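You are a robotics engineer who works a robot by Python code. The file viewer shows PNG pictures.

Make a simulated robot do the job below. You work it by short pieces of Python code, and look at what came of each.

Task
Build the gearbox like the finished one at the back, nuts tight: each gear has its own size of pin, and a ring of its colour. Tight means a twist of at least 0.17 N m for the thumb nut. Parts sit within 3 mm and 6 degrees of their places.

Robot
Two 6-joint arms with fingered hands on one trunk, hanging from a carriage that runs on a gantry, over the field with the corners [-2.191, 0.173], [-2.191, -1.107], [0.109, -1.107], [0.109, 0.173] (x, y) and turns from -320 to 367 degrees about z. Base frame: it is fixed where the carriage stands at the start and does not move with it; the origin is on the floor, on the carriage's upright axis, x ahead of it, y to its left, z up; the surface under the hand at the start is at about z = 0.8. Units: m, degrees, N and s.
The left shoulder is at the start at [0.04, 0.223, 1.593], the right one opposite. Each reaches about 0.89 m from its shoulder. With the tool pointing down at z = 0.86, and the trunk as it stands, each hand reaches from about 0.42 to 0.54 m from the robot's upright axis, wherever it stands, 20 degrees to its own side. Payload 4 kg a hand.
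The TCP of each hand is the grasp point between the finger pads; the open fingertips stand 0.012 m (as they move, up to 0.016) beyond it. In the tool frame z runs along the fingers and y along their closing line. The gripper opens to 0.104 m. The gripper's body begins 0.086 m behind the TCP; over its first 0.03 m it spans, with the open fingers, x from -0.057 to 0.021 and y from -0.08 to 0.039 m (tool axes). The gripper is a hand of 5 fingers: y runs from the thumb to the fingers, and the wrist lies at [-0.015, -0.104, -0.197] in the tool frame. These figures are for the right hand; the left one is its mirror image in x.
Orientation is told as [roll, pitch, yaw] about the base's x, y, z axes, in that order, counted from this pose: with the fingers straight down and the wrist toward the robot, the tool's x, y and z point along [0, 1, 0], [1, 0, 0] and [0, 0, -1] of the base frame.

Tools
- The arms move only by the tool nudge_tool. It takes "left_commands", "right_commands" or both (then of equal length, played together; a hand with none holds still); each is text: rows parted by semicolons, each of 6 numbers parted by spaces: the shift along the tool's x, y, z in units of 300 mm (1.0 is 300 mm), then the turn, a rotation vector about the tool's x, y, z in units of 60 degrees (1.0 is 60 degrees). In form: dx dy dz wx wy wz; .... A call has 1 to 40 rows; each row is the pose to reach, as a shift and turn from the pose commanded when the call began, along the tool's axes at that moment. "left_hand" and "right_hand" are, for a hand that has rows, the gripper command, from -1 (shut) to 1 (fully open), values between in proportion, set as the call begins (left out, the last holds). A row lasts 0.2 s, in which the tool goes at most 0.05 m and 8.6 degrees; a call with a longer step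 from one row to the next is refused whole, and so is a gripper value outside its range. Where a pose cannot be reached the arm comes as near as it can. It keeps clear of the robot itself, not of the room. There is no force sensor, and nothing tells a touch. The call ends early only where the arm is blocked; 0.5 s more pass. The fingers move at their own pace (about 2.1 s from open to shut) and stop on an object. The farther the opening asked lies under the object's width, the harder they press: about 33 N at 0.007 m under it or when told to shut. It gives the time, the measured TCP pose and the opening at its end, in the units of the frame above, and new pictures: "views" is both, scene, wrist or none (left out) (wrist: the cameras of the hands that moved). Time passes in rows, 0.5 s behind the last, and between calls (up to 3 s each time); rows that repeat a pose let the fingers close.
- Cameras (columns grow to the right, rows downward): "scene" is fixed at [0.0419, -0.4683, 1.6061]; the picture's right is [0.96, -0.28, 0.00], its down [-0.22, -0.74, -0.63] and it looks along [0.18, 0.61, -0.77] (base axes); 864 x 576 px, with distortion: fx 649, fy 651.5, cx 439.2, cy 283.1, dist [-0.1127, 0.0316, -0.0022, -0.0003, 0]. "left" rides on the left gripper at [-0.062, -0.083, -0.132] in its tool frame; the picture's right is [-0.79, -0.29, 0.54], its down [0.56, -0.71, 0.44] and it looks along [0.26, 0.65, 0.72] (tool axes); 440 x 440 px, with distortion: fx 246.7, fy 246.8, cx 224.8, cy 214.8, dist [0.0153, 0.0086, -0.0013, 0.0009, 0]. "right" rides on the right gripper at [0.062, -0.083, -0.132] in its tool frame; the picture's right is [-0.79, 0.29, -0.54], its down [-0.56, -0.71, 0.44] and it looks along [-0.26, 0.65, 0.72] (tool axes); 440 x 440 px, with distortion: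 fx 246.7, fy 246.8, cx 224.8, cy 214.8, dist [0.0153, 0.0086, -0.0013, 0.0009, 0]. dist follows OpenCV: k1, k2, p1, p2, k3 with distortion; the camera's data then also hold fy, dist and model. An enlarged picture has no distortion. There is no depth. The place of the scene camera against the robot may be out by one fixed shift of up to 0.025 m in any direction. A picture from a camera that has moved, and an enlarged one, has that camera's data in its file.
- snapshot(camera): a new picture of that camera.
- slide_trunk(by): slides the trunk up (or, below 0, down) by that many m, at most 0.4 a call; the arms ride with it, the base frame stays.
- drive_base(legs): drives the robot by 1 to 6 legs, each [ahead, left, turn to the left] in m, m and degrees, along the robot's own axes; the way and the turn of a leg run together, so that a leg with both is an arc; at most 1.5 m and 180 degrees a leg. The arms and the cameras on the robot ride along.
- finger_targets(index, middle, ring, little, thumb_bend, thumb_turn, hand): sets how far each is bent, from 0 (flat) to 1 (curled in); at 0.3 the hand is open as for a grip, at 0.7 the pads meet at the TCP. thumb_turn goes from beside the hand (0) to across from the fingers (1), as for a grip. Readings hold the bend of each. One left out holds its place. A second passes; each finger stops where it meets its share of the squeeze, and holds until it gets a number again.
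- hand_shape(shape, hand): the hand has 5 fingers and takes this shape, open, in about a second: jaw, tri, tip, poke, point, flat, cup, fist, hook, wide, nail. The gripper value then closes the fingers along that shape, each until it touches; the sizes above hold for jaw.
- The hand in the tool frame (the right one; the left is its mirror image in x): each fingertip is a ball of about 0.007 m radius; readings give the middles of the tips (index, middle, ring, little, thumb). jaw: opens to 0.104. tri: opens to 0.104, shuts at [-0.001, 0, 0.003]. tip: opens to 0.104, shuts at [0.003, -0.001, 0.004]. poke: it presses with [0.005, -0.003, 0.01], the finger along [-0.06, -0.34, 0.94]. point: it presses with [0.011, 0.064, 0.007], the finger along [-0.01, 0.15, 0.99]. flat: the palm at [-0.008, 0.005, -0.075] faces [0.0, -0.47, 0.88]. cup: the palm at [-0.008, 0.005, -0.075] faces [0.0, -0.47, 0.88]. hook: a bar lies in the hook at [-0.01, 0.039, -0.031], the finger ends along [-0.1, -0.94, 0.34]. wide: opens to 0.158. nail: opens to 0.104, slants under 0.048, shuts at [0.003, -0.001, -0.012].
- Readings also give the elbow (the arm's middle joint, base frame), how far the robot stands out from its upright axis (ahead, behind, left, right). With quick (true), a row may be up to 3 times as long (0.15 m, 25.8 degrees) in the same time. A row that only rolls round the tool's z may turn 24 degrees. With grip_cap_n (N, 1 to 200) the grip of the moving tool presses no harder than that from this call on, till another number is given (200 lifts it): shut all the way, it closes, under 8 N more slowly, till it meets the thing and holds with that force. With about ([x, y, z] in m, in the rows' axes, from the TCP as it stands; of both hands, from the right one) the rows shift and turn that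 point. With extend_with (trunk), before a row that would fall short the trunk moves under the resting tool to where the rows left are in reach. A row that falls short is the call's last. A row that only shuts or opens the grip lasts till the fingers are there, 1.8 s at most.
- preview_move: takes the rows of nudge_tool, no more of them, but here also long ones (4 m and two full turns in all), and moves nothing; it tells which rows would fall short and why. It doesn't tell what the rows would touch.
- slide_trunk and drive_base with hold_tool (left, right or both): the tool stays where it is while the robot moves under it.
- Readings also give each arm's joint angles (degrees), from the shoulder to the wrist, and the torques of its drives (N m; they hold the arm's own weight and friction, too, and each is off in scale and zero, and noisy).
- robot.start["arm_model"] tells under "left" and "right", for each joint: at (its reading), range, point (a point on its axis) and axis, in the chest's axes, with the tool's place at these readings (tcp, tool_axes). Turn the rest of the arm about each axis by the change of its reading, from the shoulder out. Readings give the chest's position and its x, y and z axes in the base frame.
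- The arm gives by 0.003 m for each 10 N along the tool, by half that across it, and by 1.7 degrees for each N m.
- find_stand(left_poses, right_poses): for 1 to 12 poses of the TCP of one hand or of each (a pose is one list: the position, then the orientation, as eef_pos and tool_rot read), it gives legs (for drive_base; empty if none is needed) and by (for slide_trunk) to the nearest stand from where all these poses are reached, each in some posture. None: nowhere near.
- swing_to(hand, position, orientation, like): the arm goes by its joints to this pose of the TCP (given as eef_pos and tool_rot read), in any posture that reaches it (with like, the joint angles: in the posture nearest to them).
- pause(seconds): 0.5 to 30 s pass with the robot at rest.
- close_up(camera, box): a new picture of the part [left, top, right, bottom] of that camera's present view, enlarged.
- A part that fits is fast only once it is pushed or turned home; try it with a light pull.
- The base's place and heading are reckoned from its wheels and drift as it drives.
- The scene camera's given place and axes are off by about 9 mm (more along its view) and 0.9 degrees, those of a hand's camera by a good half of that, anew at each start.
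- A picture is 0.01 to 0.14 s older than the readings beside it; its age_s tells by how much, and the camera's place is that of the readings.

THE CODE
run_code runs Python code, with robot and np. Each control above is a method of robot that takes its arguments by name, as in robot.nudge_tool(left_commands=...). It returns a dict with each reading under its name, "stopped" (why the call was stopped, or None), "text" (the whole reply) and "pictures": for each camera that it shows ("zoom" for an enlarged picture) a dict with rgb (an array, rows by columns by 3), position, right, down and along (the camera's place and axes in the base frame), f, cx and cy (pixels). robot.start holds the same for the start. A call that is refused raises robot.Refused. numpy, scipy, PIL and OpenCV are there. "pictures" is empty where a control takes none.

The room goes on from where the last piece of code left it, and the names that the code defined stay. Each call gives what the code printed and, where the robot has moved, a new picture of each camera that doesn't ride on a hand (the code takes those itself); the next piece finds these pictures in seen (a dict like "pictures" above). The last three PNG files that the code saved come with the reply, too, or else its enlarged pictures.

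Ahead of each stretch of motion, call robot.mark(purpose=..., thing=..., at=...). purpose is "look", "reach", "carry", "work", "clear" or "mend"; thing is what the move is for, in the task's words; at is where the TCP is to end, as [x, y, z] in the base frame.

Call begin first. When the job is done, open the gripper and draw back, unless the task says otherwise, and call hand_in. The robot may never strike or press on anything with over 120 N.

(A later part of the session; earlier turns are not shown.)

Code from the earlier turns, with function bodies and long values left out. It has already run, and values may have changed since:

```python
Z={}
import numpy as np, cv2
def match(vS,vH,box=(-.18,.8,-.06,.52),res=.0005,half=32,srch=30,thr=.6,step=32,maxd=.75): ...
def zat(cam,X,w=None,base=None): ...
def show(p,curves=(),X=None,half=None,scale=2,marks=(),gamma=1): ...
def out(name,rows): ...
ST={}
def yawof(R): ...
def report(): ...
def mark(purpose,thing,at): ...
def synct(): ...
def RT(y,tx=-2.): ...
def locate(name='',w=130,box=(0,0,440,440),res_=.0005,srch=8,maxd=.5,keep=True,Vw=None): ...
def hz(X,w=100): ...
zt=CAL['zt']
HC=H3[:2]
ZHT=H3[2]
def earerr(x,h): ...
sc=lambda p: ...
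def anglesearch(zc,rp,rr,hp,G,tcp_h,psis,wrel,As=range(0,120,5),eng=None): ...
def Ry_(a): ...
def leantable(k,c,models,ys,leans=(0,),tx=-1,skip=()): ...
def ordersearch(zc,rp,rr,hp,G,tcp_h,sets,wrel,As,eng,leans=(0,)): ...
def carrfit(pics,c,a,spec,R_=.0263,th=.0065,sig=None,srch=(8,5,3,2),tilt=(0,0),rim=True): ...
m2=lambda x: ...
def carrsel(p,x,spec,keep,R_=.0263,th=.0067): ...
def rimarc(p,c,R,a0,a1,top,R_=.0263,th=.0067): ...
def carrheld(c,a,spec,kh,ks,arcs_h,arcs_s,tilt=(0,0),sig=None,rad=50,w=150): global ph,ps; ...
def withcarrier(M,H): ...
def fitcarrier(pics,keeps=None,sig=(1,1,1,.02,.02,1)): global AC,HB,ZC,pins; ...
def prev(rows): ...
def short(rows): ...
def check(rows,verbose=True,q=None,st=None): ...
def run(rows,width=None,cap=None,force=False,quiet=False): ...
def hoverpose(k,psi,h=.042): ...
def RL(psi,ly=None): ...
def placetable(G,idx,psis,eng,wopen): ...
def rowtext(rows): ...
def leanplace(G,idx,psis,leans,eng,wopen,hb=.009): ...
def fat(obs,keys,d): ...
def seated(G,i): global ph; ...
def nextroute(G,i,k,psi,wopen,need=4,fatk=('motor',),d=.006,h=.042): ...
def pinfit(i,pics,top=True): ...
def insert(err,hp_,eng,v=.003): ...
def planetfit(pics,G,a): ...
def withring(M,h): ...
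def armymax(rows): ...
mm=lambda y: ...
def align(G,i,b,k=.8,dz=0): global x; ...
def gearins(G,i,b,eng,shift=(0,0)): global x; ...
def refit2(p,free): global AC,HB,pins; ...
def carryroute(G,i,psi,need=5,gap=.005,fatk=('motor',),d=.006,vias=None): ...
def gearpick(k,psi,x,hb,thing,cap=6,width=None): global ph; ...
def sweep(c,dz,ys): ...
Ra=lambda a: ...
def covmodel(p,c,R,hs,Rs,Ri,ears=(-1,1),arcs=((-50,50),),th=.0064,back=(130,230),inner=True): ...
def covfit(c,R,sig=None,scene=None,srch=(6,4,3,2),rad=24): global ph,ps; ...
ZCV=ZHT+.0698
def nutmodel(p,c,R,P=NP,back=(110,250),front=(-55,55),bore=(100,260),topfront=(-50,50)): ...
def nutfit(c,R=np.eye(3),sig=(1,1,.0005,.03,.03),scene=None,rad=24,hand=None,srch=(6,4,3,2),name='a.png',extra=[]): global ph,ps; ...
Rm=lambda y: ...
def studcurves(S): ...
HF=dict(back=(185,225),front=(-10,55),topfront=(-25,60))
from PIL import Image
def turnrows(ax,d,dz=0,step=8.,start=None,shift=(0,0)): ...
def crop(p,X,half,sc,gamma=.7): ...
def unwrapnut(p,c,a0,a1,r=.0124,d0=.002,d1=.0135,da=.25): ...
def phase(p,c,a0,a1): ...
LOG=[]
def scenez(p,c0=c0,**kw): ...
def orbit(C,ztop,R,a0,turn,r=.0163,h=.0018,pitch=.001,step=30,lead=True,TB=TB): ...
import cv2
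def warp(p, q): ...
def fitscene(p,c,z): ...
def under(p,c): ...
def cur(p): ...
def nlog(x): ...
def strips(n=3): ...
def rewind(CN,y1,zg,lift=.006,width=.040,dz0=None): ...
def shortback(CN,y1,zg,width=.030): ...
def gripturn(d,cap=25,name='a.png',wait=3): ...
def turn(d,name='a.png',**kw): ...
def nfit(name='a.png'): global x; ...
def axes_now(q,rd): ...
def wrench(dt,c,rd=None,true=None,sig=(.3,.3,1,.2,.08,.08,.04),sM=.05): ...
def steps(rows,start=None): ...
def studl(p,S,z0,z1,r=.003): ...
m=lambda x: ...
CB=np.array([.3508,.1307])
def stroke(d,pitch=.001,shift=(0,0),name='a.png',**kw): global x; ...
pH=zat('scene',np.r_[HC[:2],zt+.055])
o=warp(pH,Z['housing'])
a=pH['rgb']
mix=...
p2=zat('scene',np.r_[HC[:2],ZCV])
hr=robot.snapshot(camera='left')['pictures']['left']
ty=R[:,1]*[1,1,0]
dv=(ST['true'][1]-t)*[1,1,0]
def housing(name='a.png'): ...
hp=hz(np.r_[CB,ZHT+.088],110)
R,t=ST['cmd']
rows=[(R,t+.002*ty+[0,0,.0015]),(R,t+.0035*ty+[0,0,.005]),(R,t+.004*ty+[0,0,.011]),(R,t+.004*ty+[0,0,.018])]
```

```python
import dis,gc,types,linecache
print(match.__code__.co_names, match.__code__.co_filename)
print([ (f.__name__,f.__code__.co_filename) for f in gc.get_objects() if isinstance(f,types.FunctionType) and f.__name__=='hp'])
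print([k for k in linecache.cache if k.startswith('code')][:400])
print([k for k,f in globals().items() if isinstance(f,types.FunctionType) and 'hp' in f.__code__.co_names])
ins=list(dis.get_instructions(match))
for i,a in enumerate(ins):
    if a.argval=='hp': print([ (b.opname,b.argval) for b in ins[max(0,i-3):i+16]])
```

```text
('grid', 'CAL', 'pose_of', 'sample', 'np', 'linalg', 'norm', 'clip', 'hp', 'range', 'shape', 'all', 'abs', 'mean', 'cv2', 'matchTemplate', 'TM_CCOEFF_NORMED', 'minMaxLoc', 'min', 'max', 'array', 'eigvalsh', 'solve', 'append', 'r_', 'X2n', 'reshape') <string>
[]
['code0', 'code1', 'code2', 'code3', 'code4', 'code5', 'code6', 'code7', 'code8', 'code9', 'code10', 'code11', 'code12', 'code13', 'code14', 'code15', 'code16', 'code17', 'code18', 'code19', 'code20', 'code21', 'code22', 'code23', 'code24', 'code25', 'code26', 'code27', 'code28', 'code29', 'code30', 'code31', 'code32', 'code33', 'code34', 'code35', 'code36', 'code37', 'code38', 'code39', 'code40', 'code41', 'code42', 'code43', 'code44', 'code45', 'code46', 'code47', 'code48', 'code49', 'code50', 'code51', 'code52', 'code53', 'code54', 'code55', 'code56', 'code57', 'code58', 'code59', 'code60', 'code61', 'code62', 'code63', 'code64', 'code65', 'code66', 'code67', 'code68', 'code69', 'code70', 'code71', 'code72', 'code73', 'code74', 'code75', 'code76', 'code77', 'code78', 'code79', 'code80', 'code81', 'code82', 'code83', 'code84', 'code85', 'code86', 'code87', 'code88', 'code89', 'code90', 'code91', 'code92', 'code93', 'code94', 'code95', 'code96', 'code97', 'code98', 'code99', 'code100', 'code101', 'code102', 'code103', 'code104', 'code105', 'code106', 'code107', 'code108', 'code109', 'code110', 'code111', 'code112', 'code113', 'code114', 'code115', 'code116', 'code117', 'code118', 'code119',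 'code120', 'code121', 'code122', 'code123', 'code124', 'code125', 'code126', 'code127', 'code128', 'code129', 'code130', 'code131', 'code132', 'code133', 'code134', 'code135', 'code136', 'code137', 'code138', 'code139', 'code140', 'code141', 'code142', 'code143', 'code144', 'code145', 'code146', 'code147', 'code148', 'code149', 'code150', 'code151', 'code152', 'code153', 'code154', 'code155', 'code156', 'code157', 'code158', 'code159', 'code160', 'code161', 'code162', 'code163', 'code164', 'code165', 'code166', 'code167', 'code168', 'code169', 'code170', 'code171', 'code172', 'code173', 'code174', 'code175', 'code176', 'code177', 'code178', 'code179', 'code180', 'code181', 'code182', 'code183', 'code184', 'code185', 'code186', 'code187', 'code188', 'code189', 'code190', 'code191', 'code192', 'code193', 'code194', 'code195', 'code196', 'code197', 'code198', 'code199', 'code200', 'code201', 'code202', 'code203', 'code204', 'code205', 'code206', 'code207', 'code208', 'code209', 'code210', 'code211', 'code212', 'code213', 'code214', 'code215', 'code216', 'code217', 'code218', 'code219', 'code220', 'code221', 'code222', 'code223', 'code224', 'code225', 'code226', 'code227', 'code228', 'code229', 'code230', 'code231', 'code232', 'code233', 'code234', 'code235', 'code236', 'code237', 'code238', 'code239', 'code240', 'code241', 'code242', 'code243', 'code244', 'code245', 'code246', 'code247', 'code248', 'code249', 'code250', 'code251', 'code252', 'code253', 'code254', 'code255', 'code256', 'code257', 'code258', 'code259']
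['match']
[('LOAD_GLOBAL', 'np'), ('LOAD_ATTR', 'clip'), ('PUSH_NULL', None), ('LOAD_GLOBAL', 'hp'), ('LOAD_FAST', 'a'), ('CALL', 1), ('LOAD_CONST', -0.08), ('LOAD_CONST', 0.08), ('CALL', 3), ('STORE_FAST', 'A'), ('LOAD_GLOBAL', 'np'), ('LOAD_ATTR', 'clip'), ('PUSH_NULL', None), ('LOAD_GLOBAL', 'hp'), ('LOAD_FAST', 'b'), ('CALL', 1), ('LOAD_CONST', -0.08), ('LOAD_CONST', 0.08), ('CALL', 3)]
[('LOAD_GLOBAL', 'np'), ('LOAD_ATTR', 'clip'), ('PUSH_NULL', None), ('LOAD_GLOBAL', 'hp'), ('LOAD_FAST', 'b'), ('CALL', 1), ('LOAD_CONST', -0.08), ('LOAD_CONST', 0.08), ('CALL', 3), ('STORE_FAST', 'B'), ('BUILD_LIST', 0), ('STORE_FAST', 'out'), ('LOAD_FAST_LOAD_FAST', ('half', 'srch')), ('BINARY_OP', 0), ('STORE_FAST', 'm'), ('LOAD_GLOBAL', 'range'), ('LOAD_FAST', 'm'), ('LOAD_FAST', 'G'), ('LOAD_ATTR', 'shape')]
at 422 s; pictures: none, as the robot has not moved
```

```python
def hp(im,s1=1.0,s2=8):
    g=np.log(im.mean(-1)+20).astype(np.float32); return cv2.GaussianBlur(g,(0,0),s1)-cv2.GaussianBlur(g,(0,0),s2)
# names of functions I defined that are no longer functions
import re
names={m_.group(1) for k in linecache.cache if k.startswith('code') for s_ in linecache.cache[k][2] for m_ in [re.match(r'def (\w+)\(',s_)] if m_}
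print([n for n in names if not callable(globals().get(n))])
locate('',keep=False)
print({k:v for k,v in ST['rd'].items() if k in('left_fingertips','left_joint torques','left_bend')})
housing('b.png')
x=nutfit(np.r_[CB,ZHT+.092],hand=dict(back=None,front=(-40,55),topfront=(-40,55)),name='a.png')
```

```text
['zs']
locate  722 med 0.031 sd 0.04 tcp [0.3409 0.12   0.9804] [   0.01    0.06 -137.36] true-read [ 0.49 -1.32 -0.08] true-cmd [ 0.7 -1.8 -0.4] [ 0.03 -0.05  0.15]
{'left_bend': [0.71, 0.71, 0.98, 0.98, 0.73, 1.0], 'left_fingertips': [[-0.0057, 0.003, 0.0035], [0.0095, 0.0021, 0.0034], [0.0256, -0.0068, -0.0595], [0.0413, -0.0097, -0.0642], [0.0007, -0.0003, 0.0007]], 'left_joint torques': [7.09, 9.31, -0.45, 4.47, -0.14, -0.31, -0.09]}
median res px 0.17
nut [0.351  0.1317 0.9635] [0.11 0.16] in tool [ -1.74 -15.38  16.92] top-ZHT 91.86
at 422 s; pictures: b.png, a.png
```

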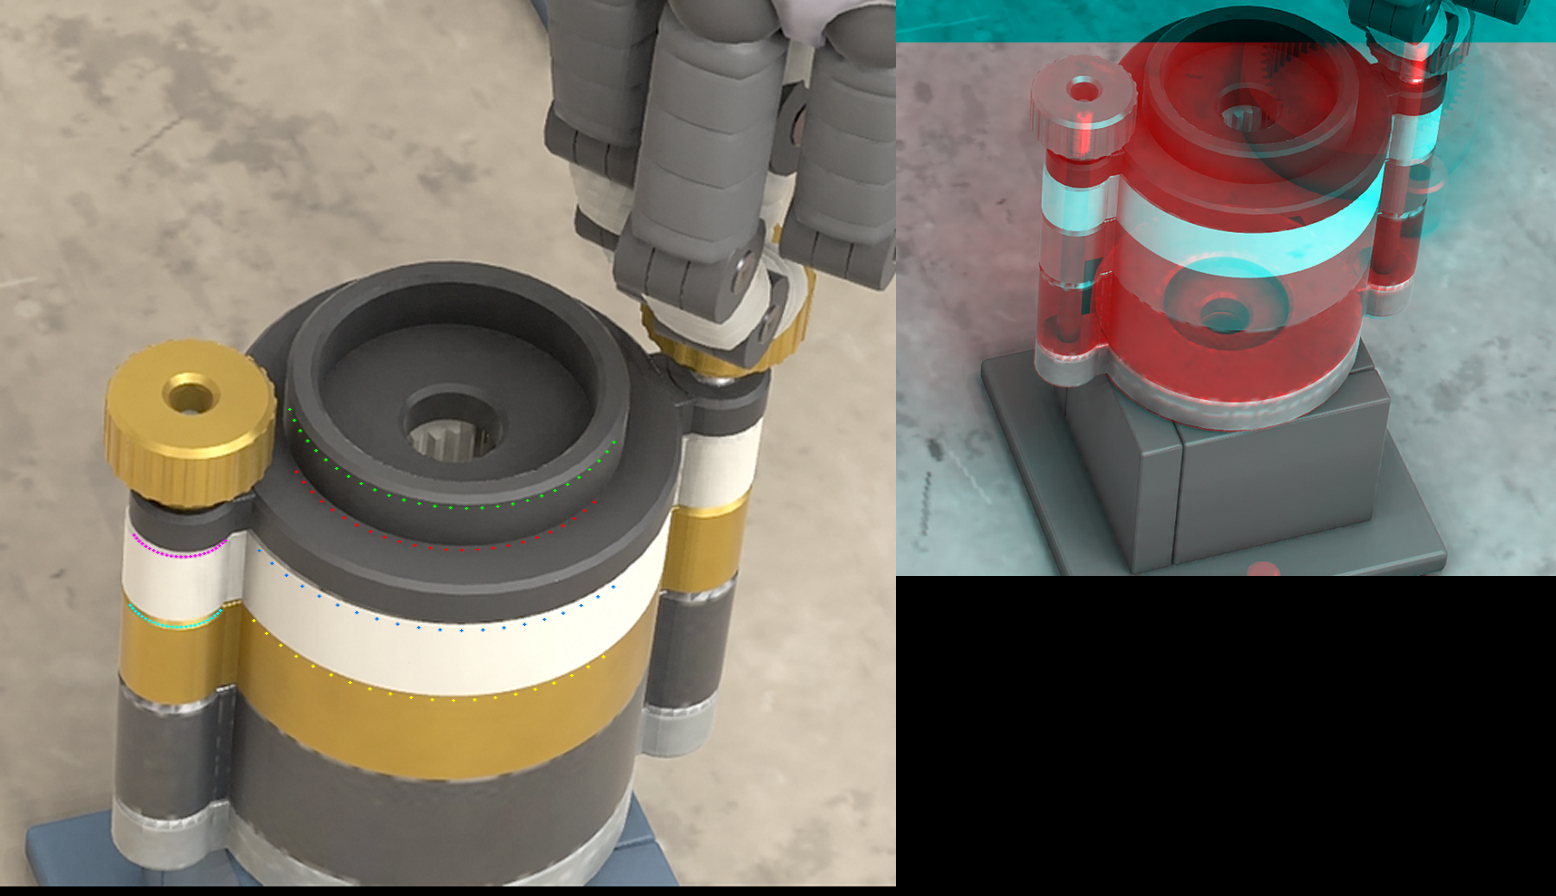

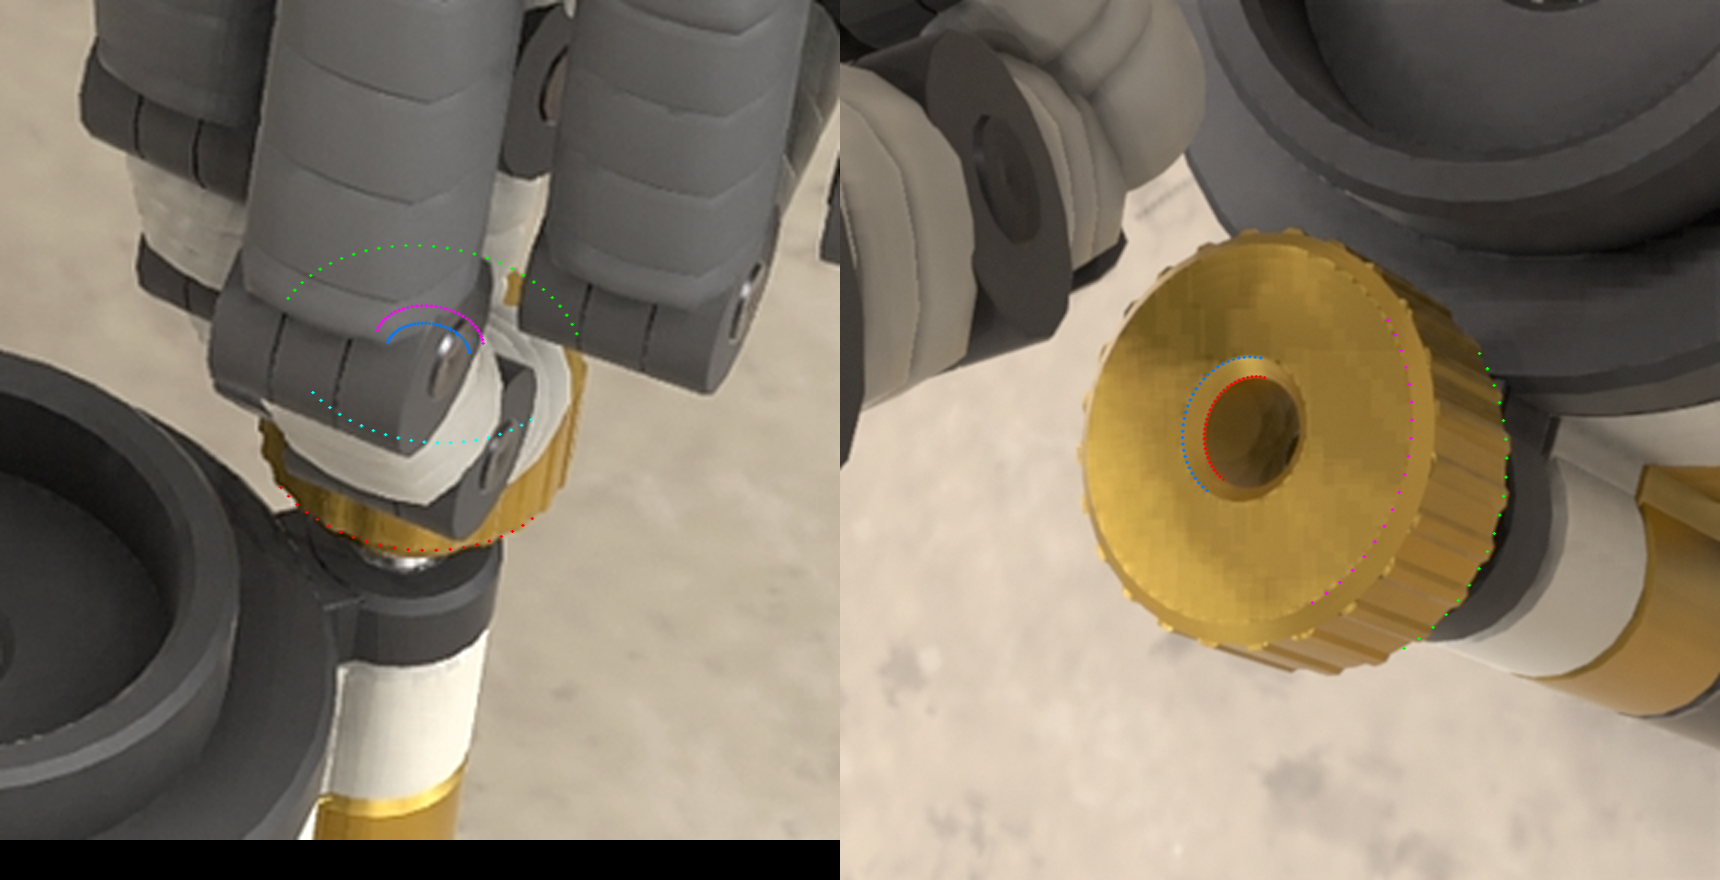

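```python
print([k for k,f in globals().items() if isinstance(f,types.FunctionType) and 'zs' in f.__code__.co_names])
CT=np.array([.0007,.0010,0]); CB=np.array([.3509,.1313]); YS=104
synct(); R0,t0=ST['cmd']; y0=yawof(R0); zg=ZCV+.0205
def tgt(y,z): R=RT(y,0); return R,np.r_[CB-(R@CT)[:2],z]
n=int(np.ceil((YS-y0)/8.3))+1; w=np.ones(n); w[[0,-1]]=.5; s=np.cumsum(w)/w.sum(); rows=[]
for i,u in enumerate(s):
    R,p=tgt(y0+(YS-y0)*u,0); k=min(1,(i+1)/6); p[:2]=t0[:2]+(p[:2]-t0[:2])*k
    p[2]=np.interp(i,[0,7,14,n-4,n-1],[t0[2],t0[2],zg+.005,zg+.005,zg]); rows.append((R,p))
print(steps(rows)); mark('reach','thumb nut',rows[-1][1]); run(rows,width=.038,cap=200); locate('',keep=False)
x=nutfit(x[:3],hand=HF,name='a.png',rad=12); nlog(x)
```

```text
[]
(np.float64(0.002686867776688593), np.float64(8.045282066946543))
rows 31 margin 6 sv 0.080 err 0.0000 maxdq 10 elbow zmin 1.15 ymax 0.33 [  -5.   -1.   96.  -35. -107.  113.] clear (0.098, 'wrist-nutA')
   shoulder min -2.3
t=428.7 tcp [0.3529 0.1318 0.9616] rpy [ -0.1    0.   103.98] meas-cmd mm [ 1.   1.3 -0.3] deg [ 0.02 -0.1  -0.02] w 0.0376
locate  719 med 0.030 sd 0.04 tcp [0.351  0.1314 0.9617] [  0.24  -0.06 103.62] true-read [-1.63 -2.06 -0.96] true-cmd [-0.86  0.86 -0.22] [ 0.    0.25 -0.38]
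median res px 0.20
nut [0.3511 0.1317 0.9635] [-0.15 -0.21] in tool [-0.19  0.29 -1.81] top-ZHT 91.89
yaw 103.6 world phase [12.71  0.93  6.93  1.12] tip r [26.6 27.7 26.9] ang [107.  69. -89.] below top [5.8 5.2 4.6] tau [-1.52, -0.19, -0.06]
at 429 s; pictures: scene, a.png
```

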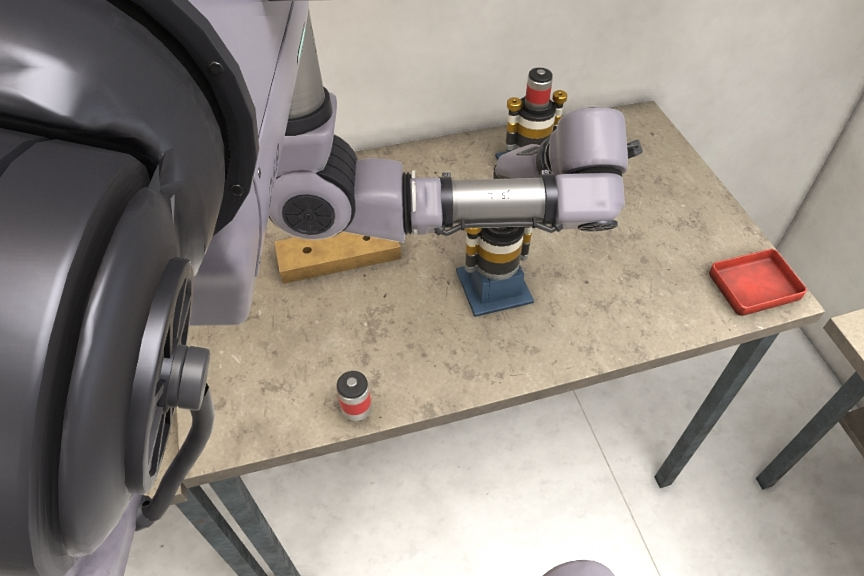

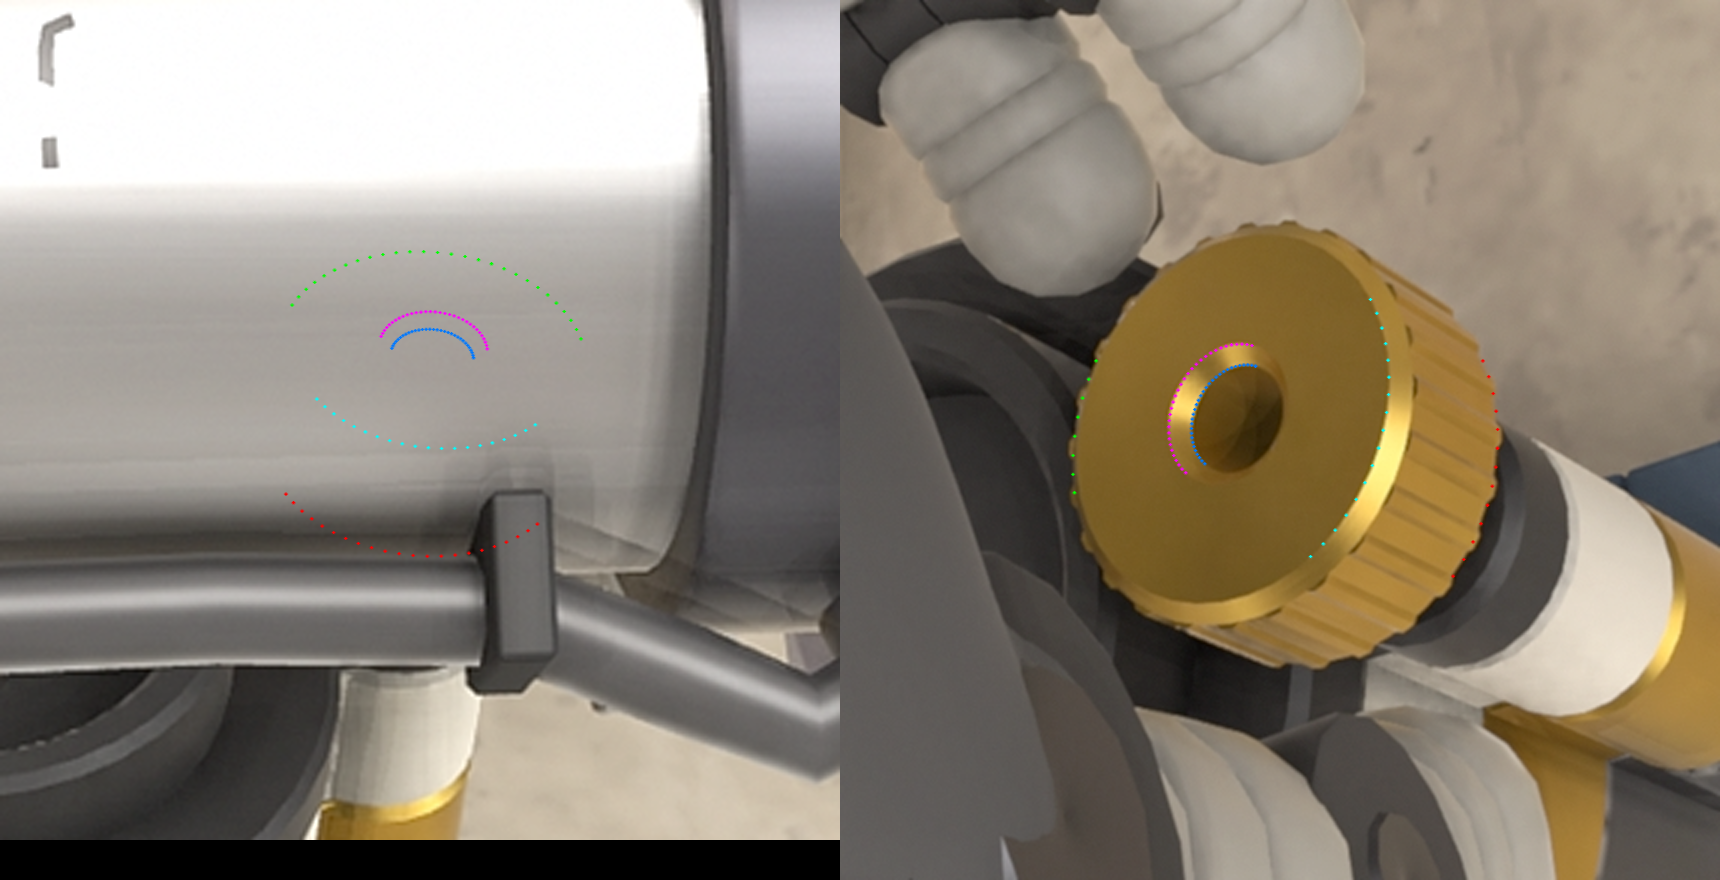

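```python
CB=np.array([.3510,.1316]); synct()
def comp(y): return np.array([-.0008,.0008,0])*(YS-y)/240
def strokeB(y0,y1,z0,z1,wait=0,**kw):
    n=int(np.ceil(abs(y1-y0)/8.3))+1; w=np.ones(n); w[[0,-1]]=.5; s=np.r_[[0]*wait,np.cumsum(w)/w.sum()]
    rows=[]
    for u in s:
        y=y0+(y1-y0)*u; R,p=tgt(y,z0+(z1-z0)*u); rows.append((R,p+comp(y)))
    mark('work','thumb nut',rows[-1][1]); run(rows,quiet=True,**kw); locate('',keep=False)
def fitB(dz=0,name='a.png'):
    global x
    x=nutfit(np.r_[CB,x[2]+dz],hand=dict(back=None,front=(5,55),topfront=(0,45)),name=name,rad=12); nlog(x); print('w',ST['rd']['left_gripper_width'],ST['rd']['left_joint torques'])
strokeB(104,6.5,zg,zg,wait=4,width=.013,cap=20); fitB(-.0002); strips(2)
```

```text
locate  962 med 0.027 sd 0.04 tcp [0.3504 0.1308 0.9611] [ 0.06 -0.21  6.62] true-read [-0.62 -1.26 -0.77] true-cmd [ 0.69 -0.33 -0.78] [ 0.08 -0.2   0.12]
median res px 0.16
nut [0.351  0.1317 0.9632] [-0.08  0.23] in tool [ 0.86  0.68 -2.07] top-ZHT 91.60
yaw 6.6 world phase [13.07  4.85  2.6   3.84] tip r [15.3 17.  14.9] ang [120.  54. -93.] below top [6.4 4.4 4.2] tau [-1.85, 0.72, -0.18]
w 0.0151 [0.48, 5.87, -0.44, 7.01, -1.85, 0.72, -0.18]
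at 433 s; pictures: scene, a.png, b.png
```

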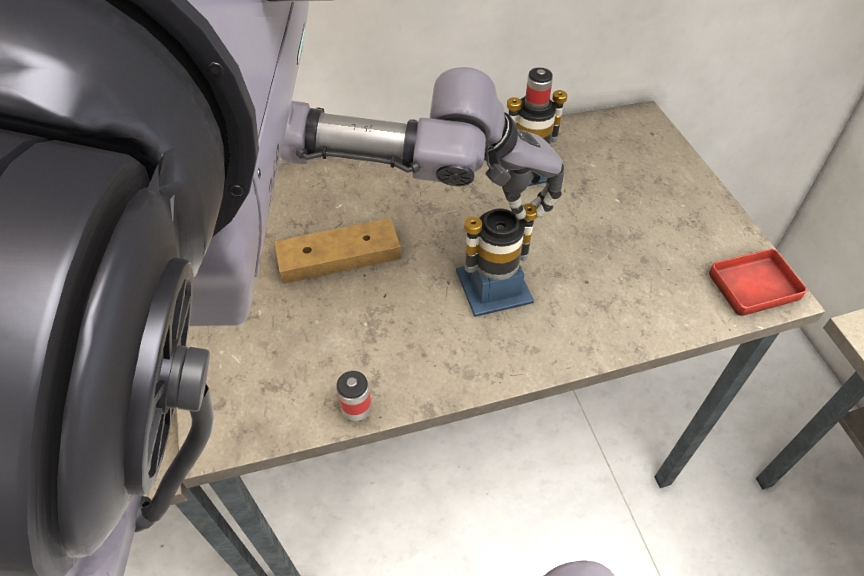

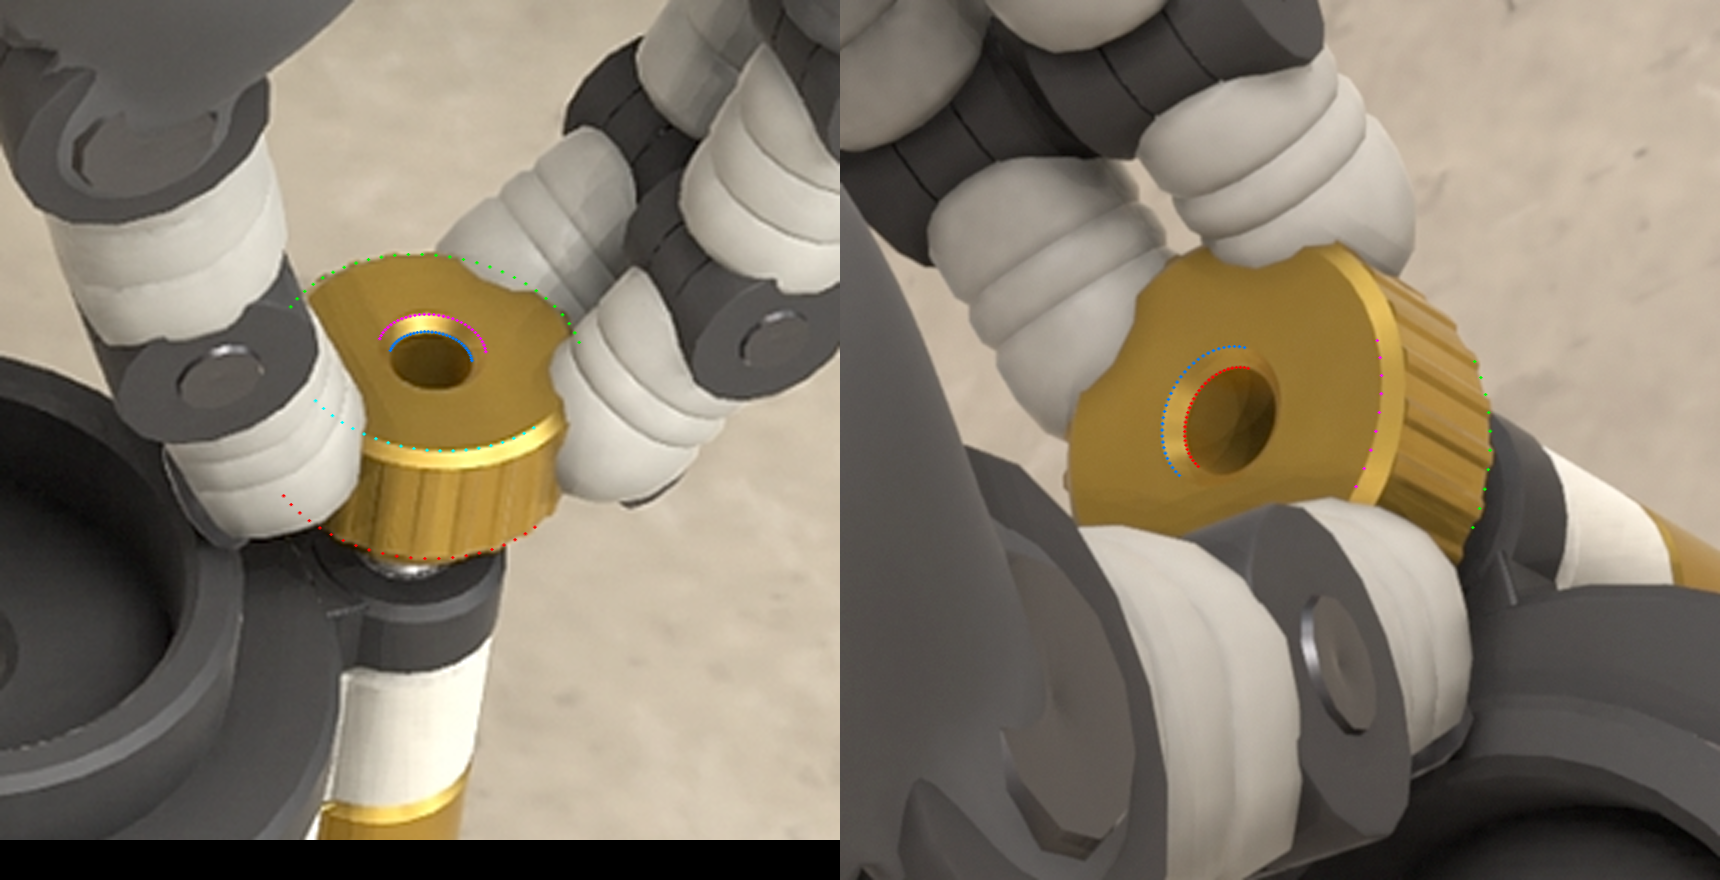

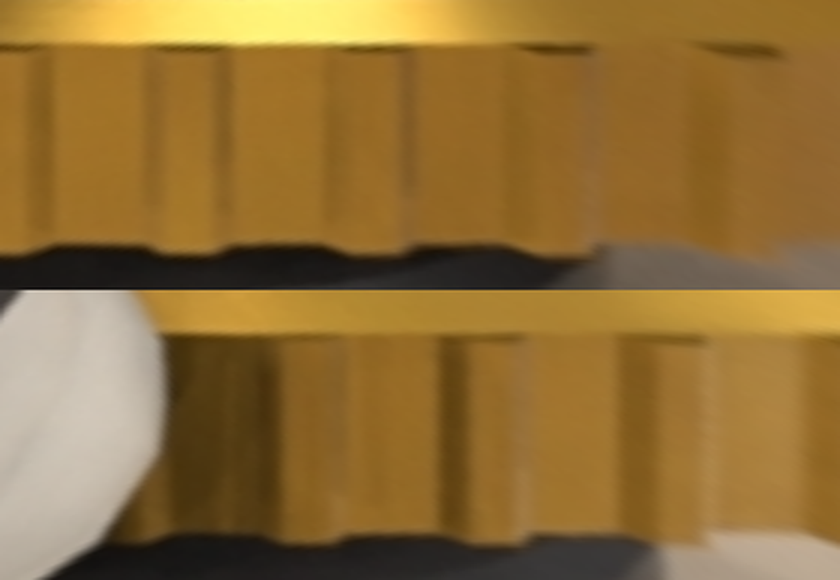

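```python
strokeB(6.5,-136,zg,zg+.0003); fitB(-.0003); strips(3)
```

```text
locate  660 med 0.031 sd 0.04 tcp [0.3509 0.1324 0.9618] [   0.32   -0.01 -135.84] true-read [ 0.86 -0.85  0.73] true-cmd [ 0.45 -1.23 -0.42] [-0.24 -0.22  0.16]
median res px 0.16
nut [0.3508 0.1306 0.9629] [ 0.01 -0.14] in tool [ 1.23  1.32 -1.14] top-ZHT 91.32
yaw -135.8 world phase [1.43 2.01 6.6  0.36] tip r [15.1 14.9 15.2] ang [125.  56. -93.] below top [4.8 4.5 3.8] tau [-0.28, -0.3, -0.05]
w 0.0141 [7.36, 10.61, -0.4, 5.33, -0.28, -0.3, -0.05]
at 437 s; pictures: scene, a.png, b.png
```

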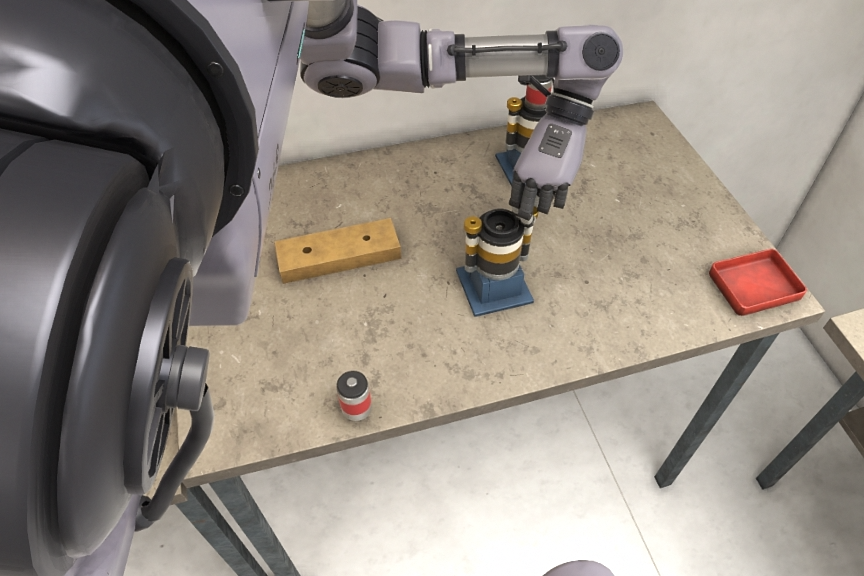

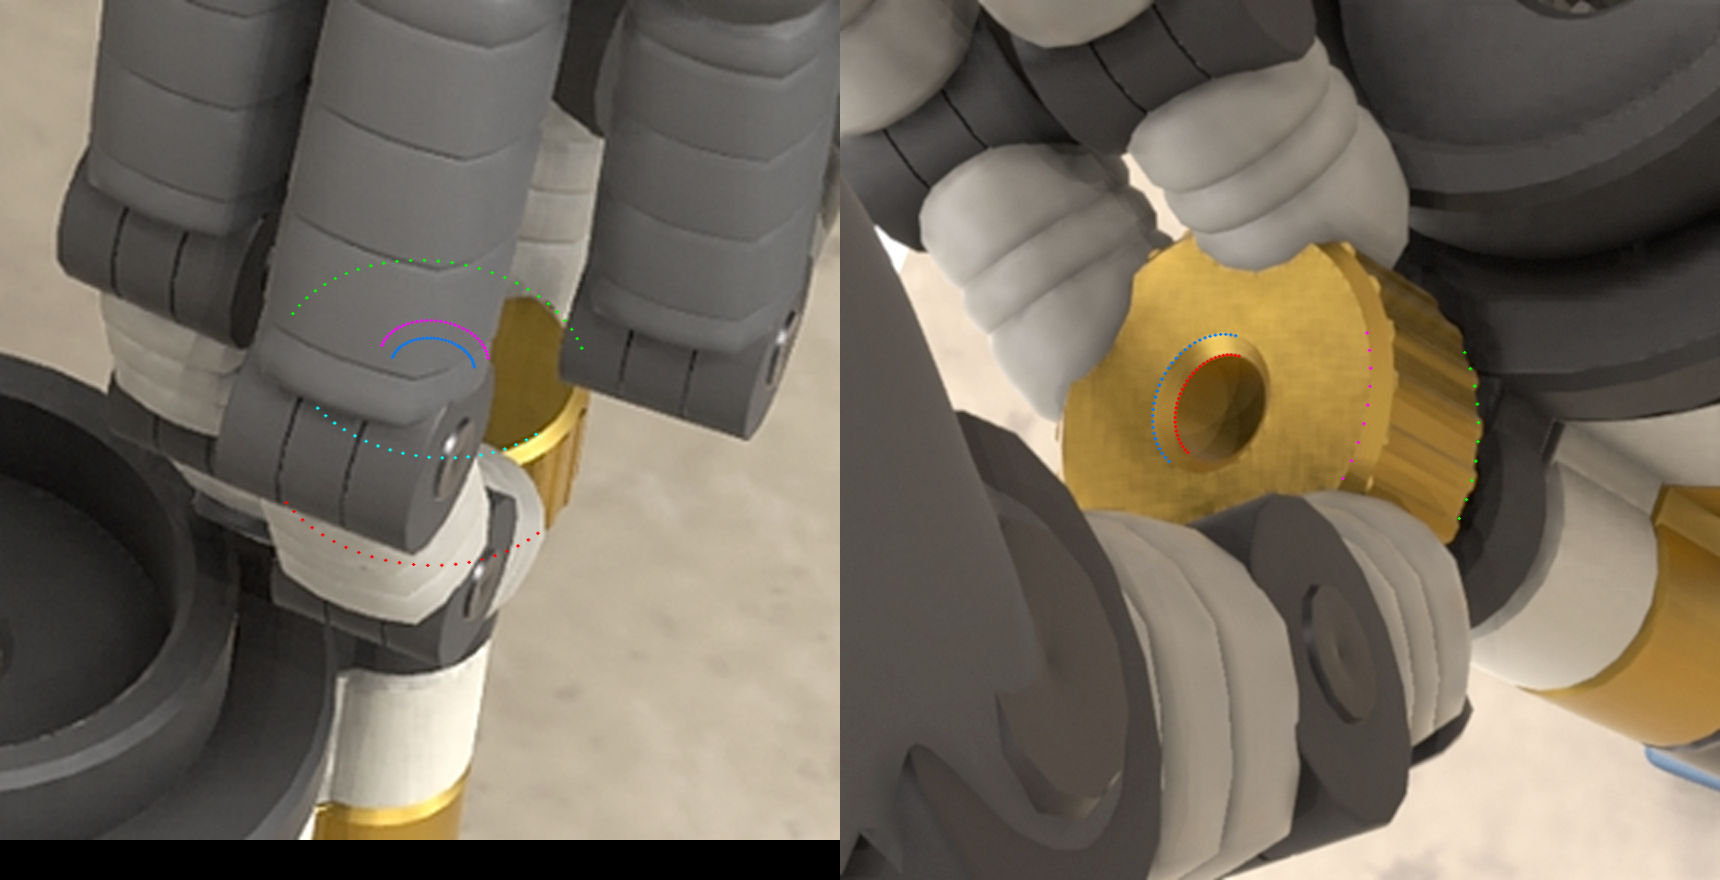

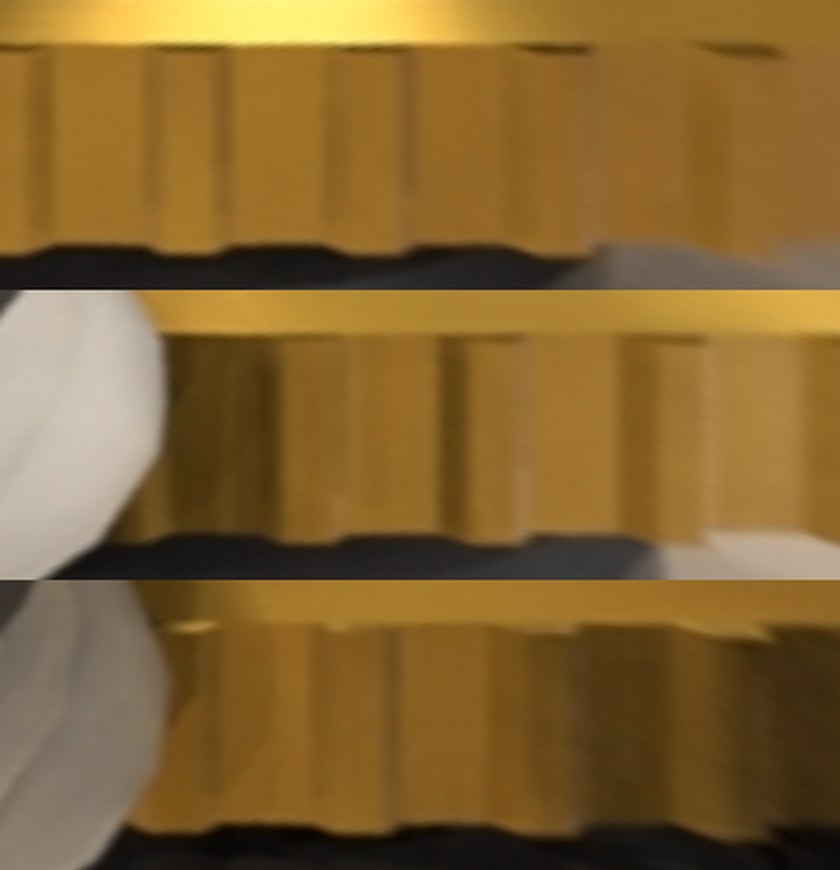

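```python
def backB(y1=104,z1=None,lift=.004,width=.036):
    R0,t0=ST['cmd']; y0=yawof(R0); z1=zg if z1 is None else z1
    n=int(np.ceil((y1-y0)/8.3))+1; w=np.ones(n); w[[0,-1]]=.5; s=np.cumsum(w)/w.sum()
    rows=[(R0,t0+[0,0,.0008]),(R0,t0+[0,0,.002])]
    for i,u in enumerate(s):
        y=y0+(y1-y0)*u; R,p=tgt(y,np.interp(i,[-1,1,n-4,n-1],[t0[2]+.002,zg+lift,zg+lift,z1])); rows.append((R,p+comp(y)))
    mark('reach','thumb nut',rows[-1][1]); run(rows,width=width,cap=200,quiet=True); locate('',keep=False)
def cycle(y1=-136,z=None,width=.0125):
    global CB
    backB(z1=z); fitB(0,None); CB=.5*(CB+x[:2]); off=ST['true'][1]-ST['cmd'][1]
    assert np.abs(off).max()<.003 and min(np.hypot(*(np.array(ST['rd']['left_fingertips'])[[0,1,4],:2].T)))>.022
    synct(); zz=zg if z is None else z
    strokeB(104,y1,zz,zz+.0003,wait=3,width=width,cap=20); fitB(-.0006)
cycle()
```

```text
locate  833 med 0.030 sd 0.03 tcp [0.3521 0.1312 0.9625] [ -0.38  -0.02 104.12] true-read [-0.86 -0.58 -0.29] true-cmd [0.19 0.38 0.61] [ 0.11 -0.36  0.12]
median res px 0.16
nut [0.3507 0.1303 0.9629] [-0.42 -0.2 ] in tool [ 1.56 -0.53 -0.4 ] top-ZHT 91.30
yaw 104.1 world phase [8.53 0.3  5.99 1.1 ] tip r [27.4 26.7 25. ] ang [112.  70. -91.] below top [5.5 3.7 3.9] tau [-1.53, -0.33, -0.12]
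w 0.0363 [6.38, 1.89, -0.43, 5.44, -1.53, -0.33, -0.12]
locate  658 med 0.032 sd 0.03 tcp [0.3519 0.1319 0.9619] [   0.16    0.19 -135.92] true-read [ 0.91 -1.42 -0.81] true-cmd [ 1.56 -1.03 -0.29] [ 0.02 -0.25  0.07]
median res px 0.14
nut [0.3503 0.1303 0.9622] [ 0.06 -0.18] in tool [ 0.08  2.17 -0.31] top-ZHT 90.62
yaw -135.9 world phase [12.78  1.13  7.16  1.22] tip r [14.1 16.4 15.9] ang [ 119.   53. -100.] below top [4.6 6.2 2.9] tau [0.0, -0.2, -0.05]
w 0.011 [6.83, 8.26, -0.43, 4.38, 0.0, -0.2, -0.05]
at 452 s; pictures: scene, a.png
```

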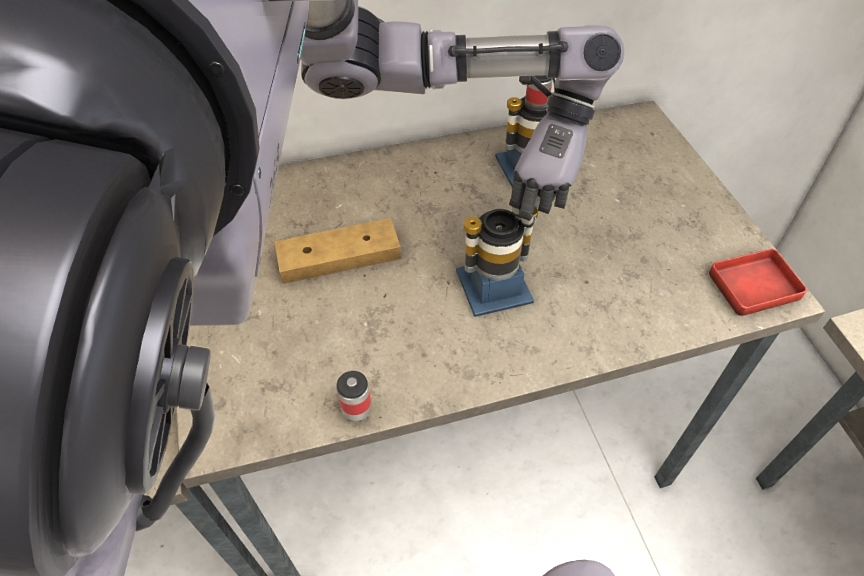

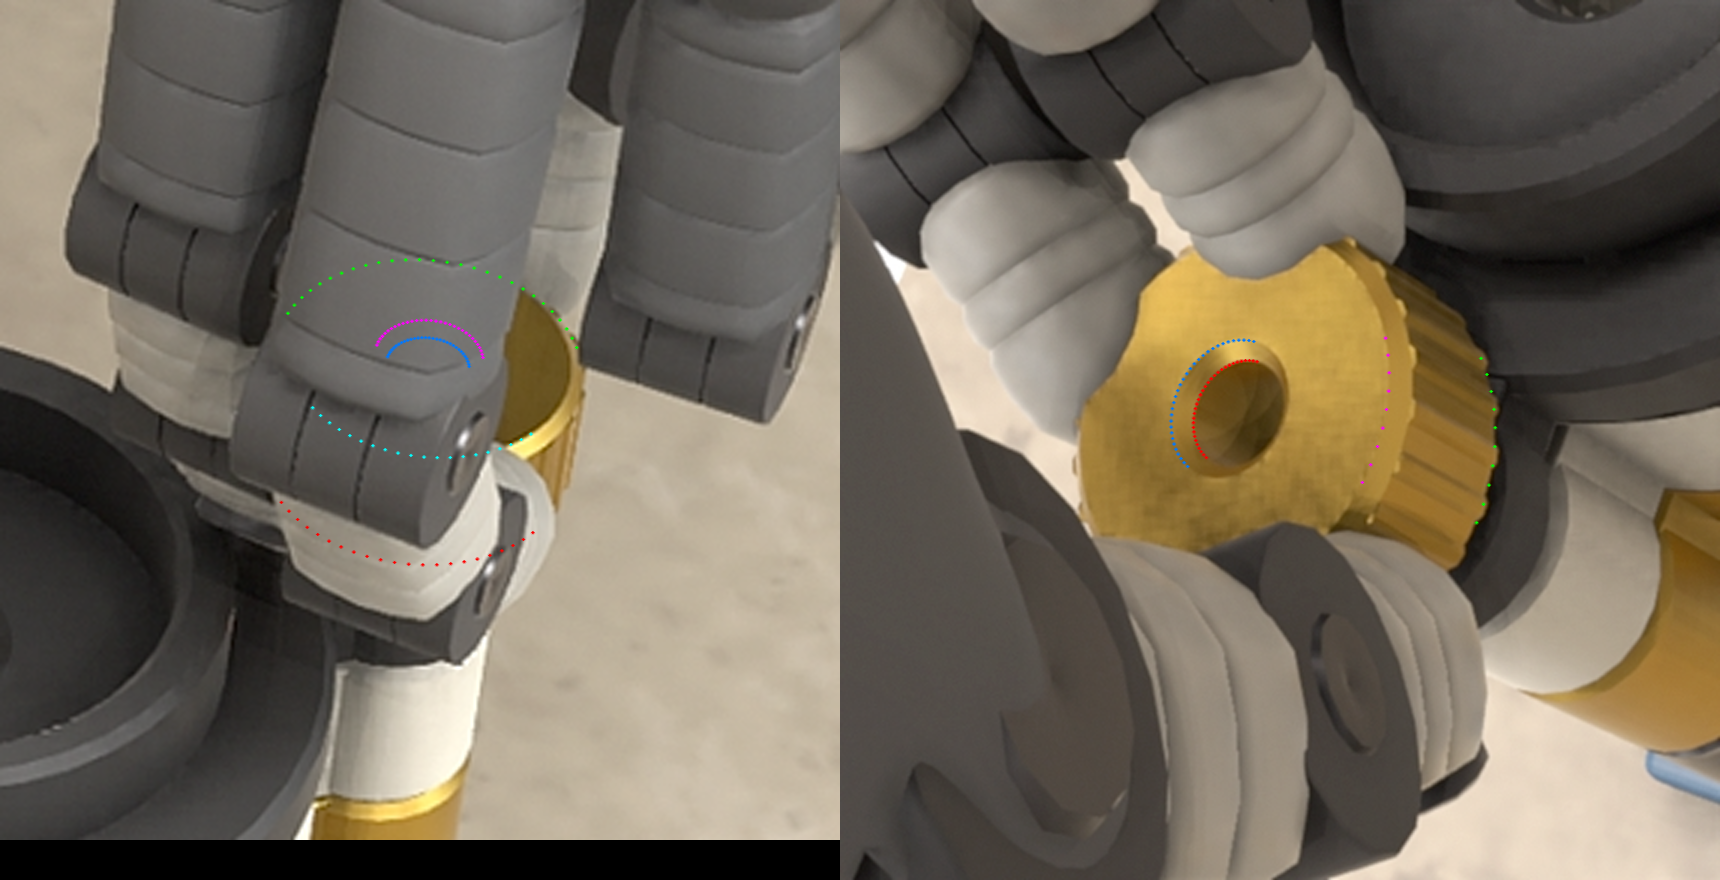

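```python
cycle(width=.0135)
```

```text
locate  841 med 0.032 sd 0.03 tcp [0.3524 0.1304 0.9617] [  0.27  -0.07 104.04] true-read [-0.93 -0.68  1.1 ] true-cmd [ 0.65  0.25 -0.23] [0.   0.28 0.05]
median res px 0.18
nut [0.3504 0.1308 0.9623] [-0.3  -0.23] in tool [ 1.89  0.86 -0.58] top-ZHT 90.66
yaw 104.0 world phase [7.96 0.71 2.55 1.24] tip r [26.1 25.2 26.9] ang [112.  71. -94.] below top [4.9 3.9 3.3] tau [-1.51, -0.17, -0.08]
w 0.0354 [5.75, 0.85, -0.37, 5.83, -1.51, -0.17, -0.08]
locate  662 med 0.030 sd 0.03 tcp [0.3503 0.1318 0.9626] [   0.21   -0.04 -135.75] true-read [-0.29 -0.92  0.22] true-cmd [ 0.26 -1.05  0.4 ] [-0.18 -0.12  0.25]
median res px 0.15
nut [0.3507 0.1303 0.9618] [ 0.15 -0.  ] in tool [1.34 0.76 0.85] top-ZHT 90.16
yaw -135.8 world phase [8.61 0.55 3.33 0.76] tip r [14.5 16.1 15.5] ang [124.  55. -91.] below top [3.  2.9 2.4] tau [-0.11, -0.55, 0.06]
w 0.0129 [5.05, 8.52, -0.43, 3.61, -0.11, -0.55, 0.06]
at 467 s; pictures: scene, a.png
```

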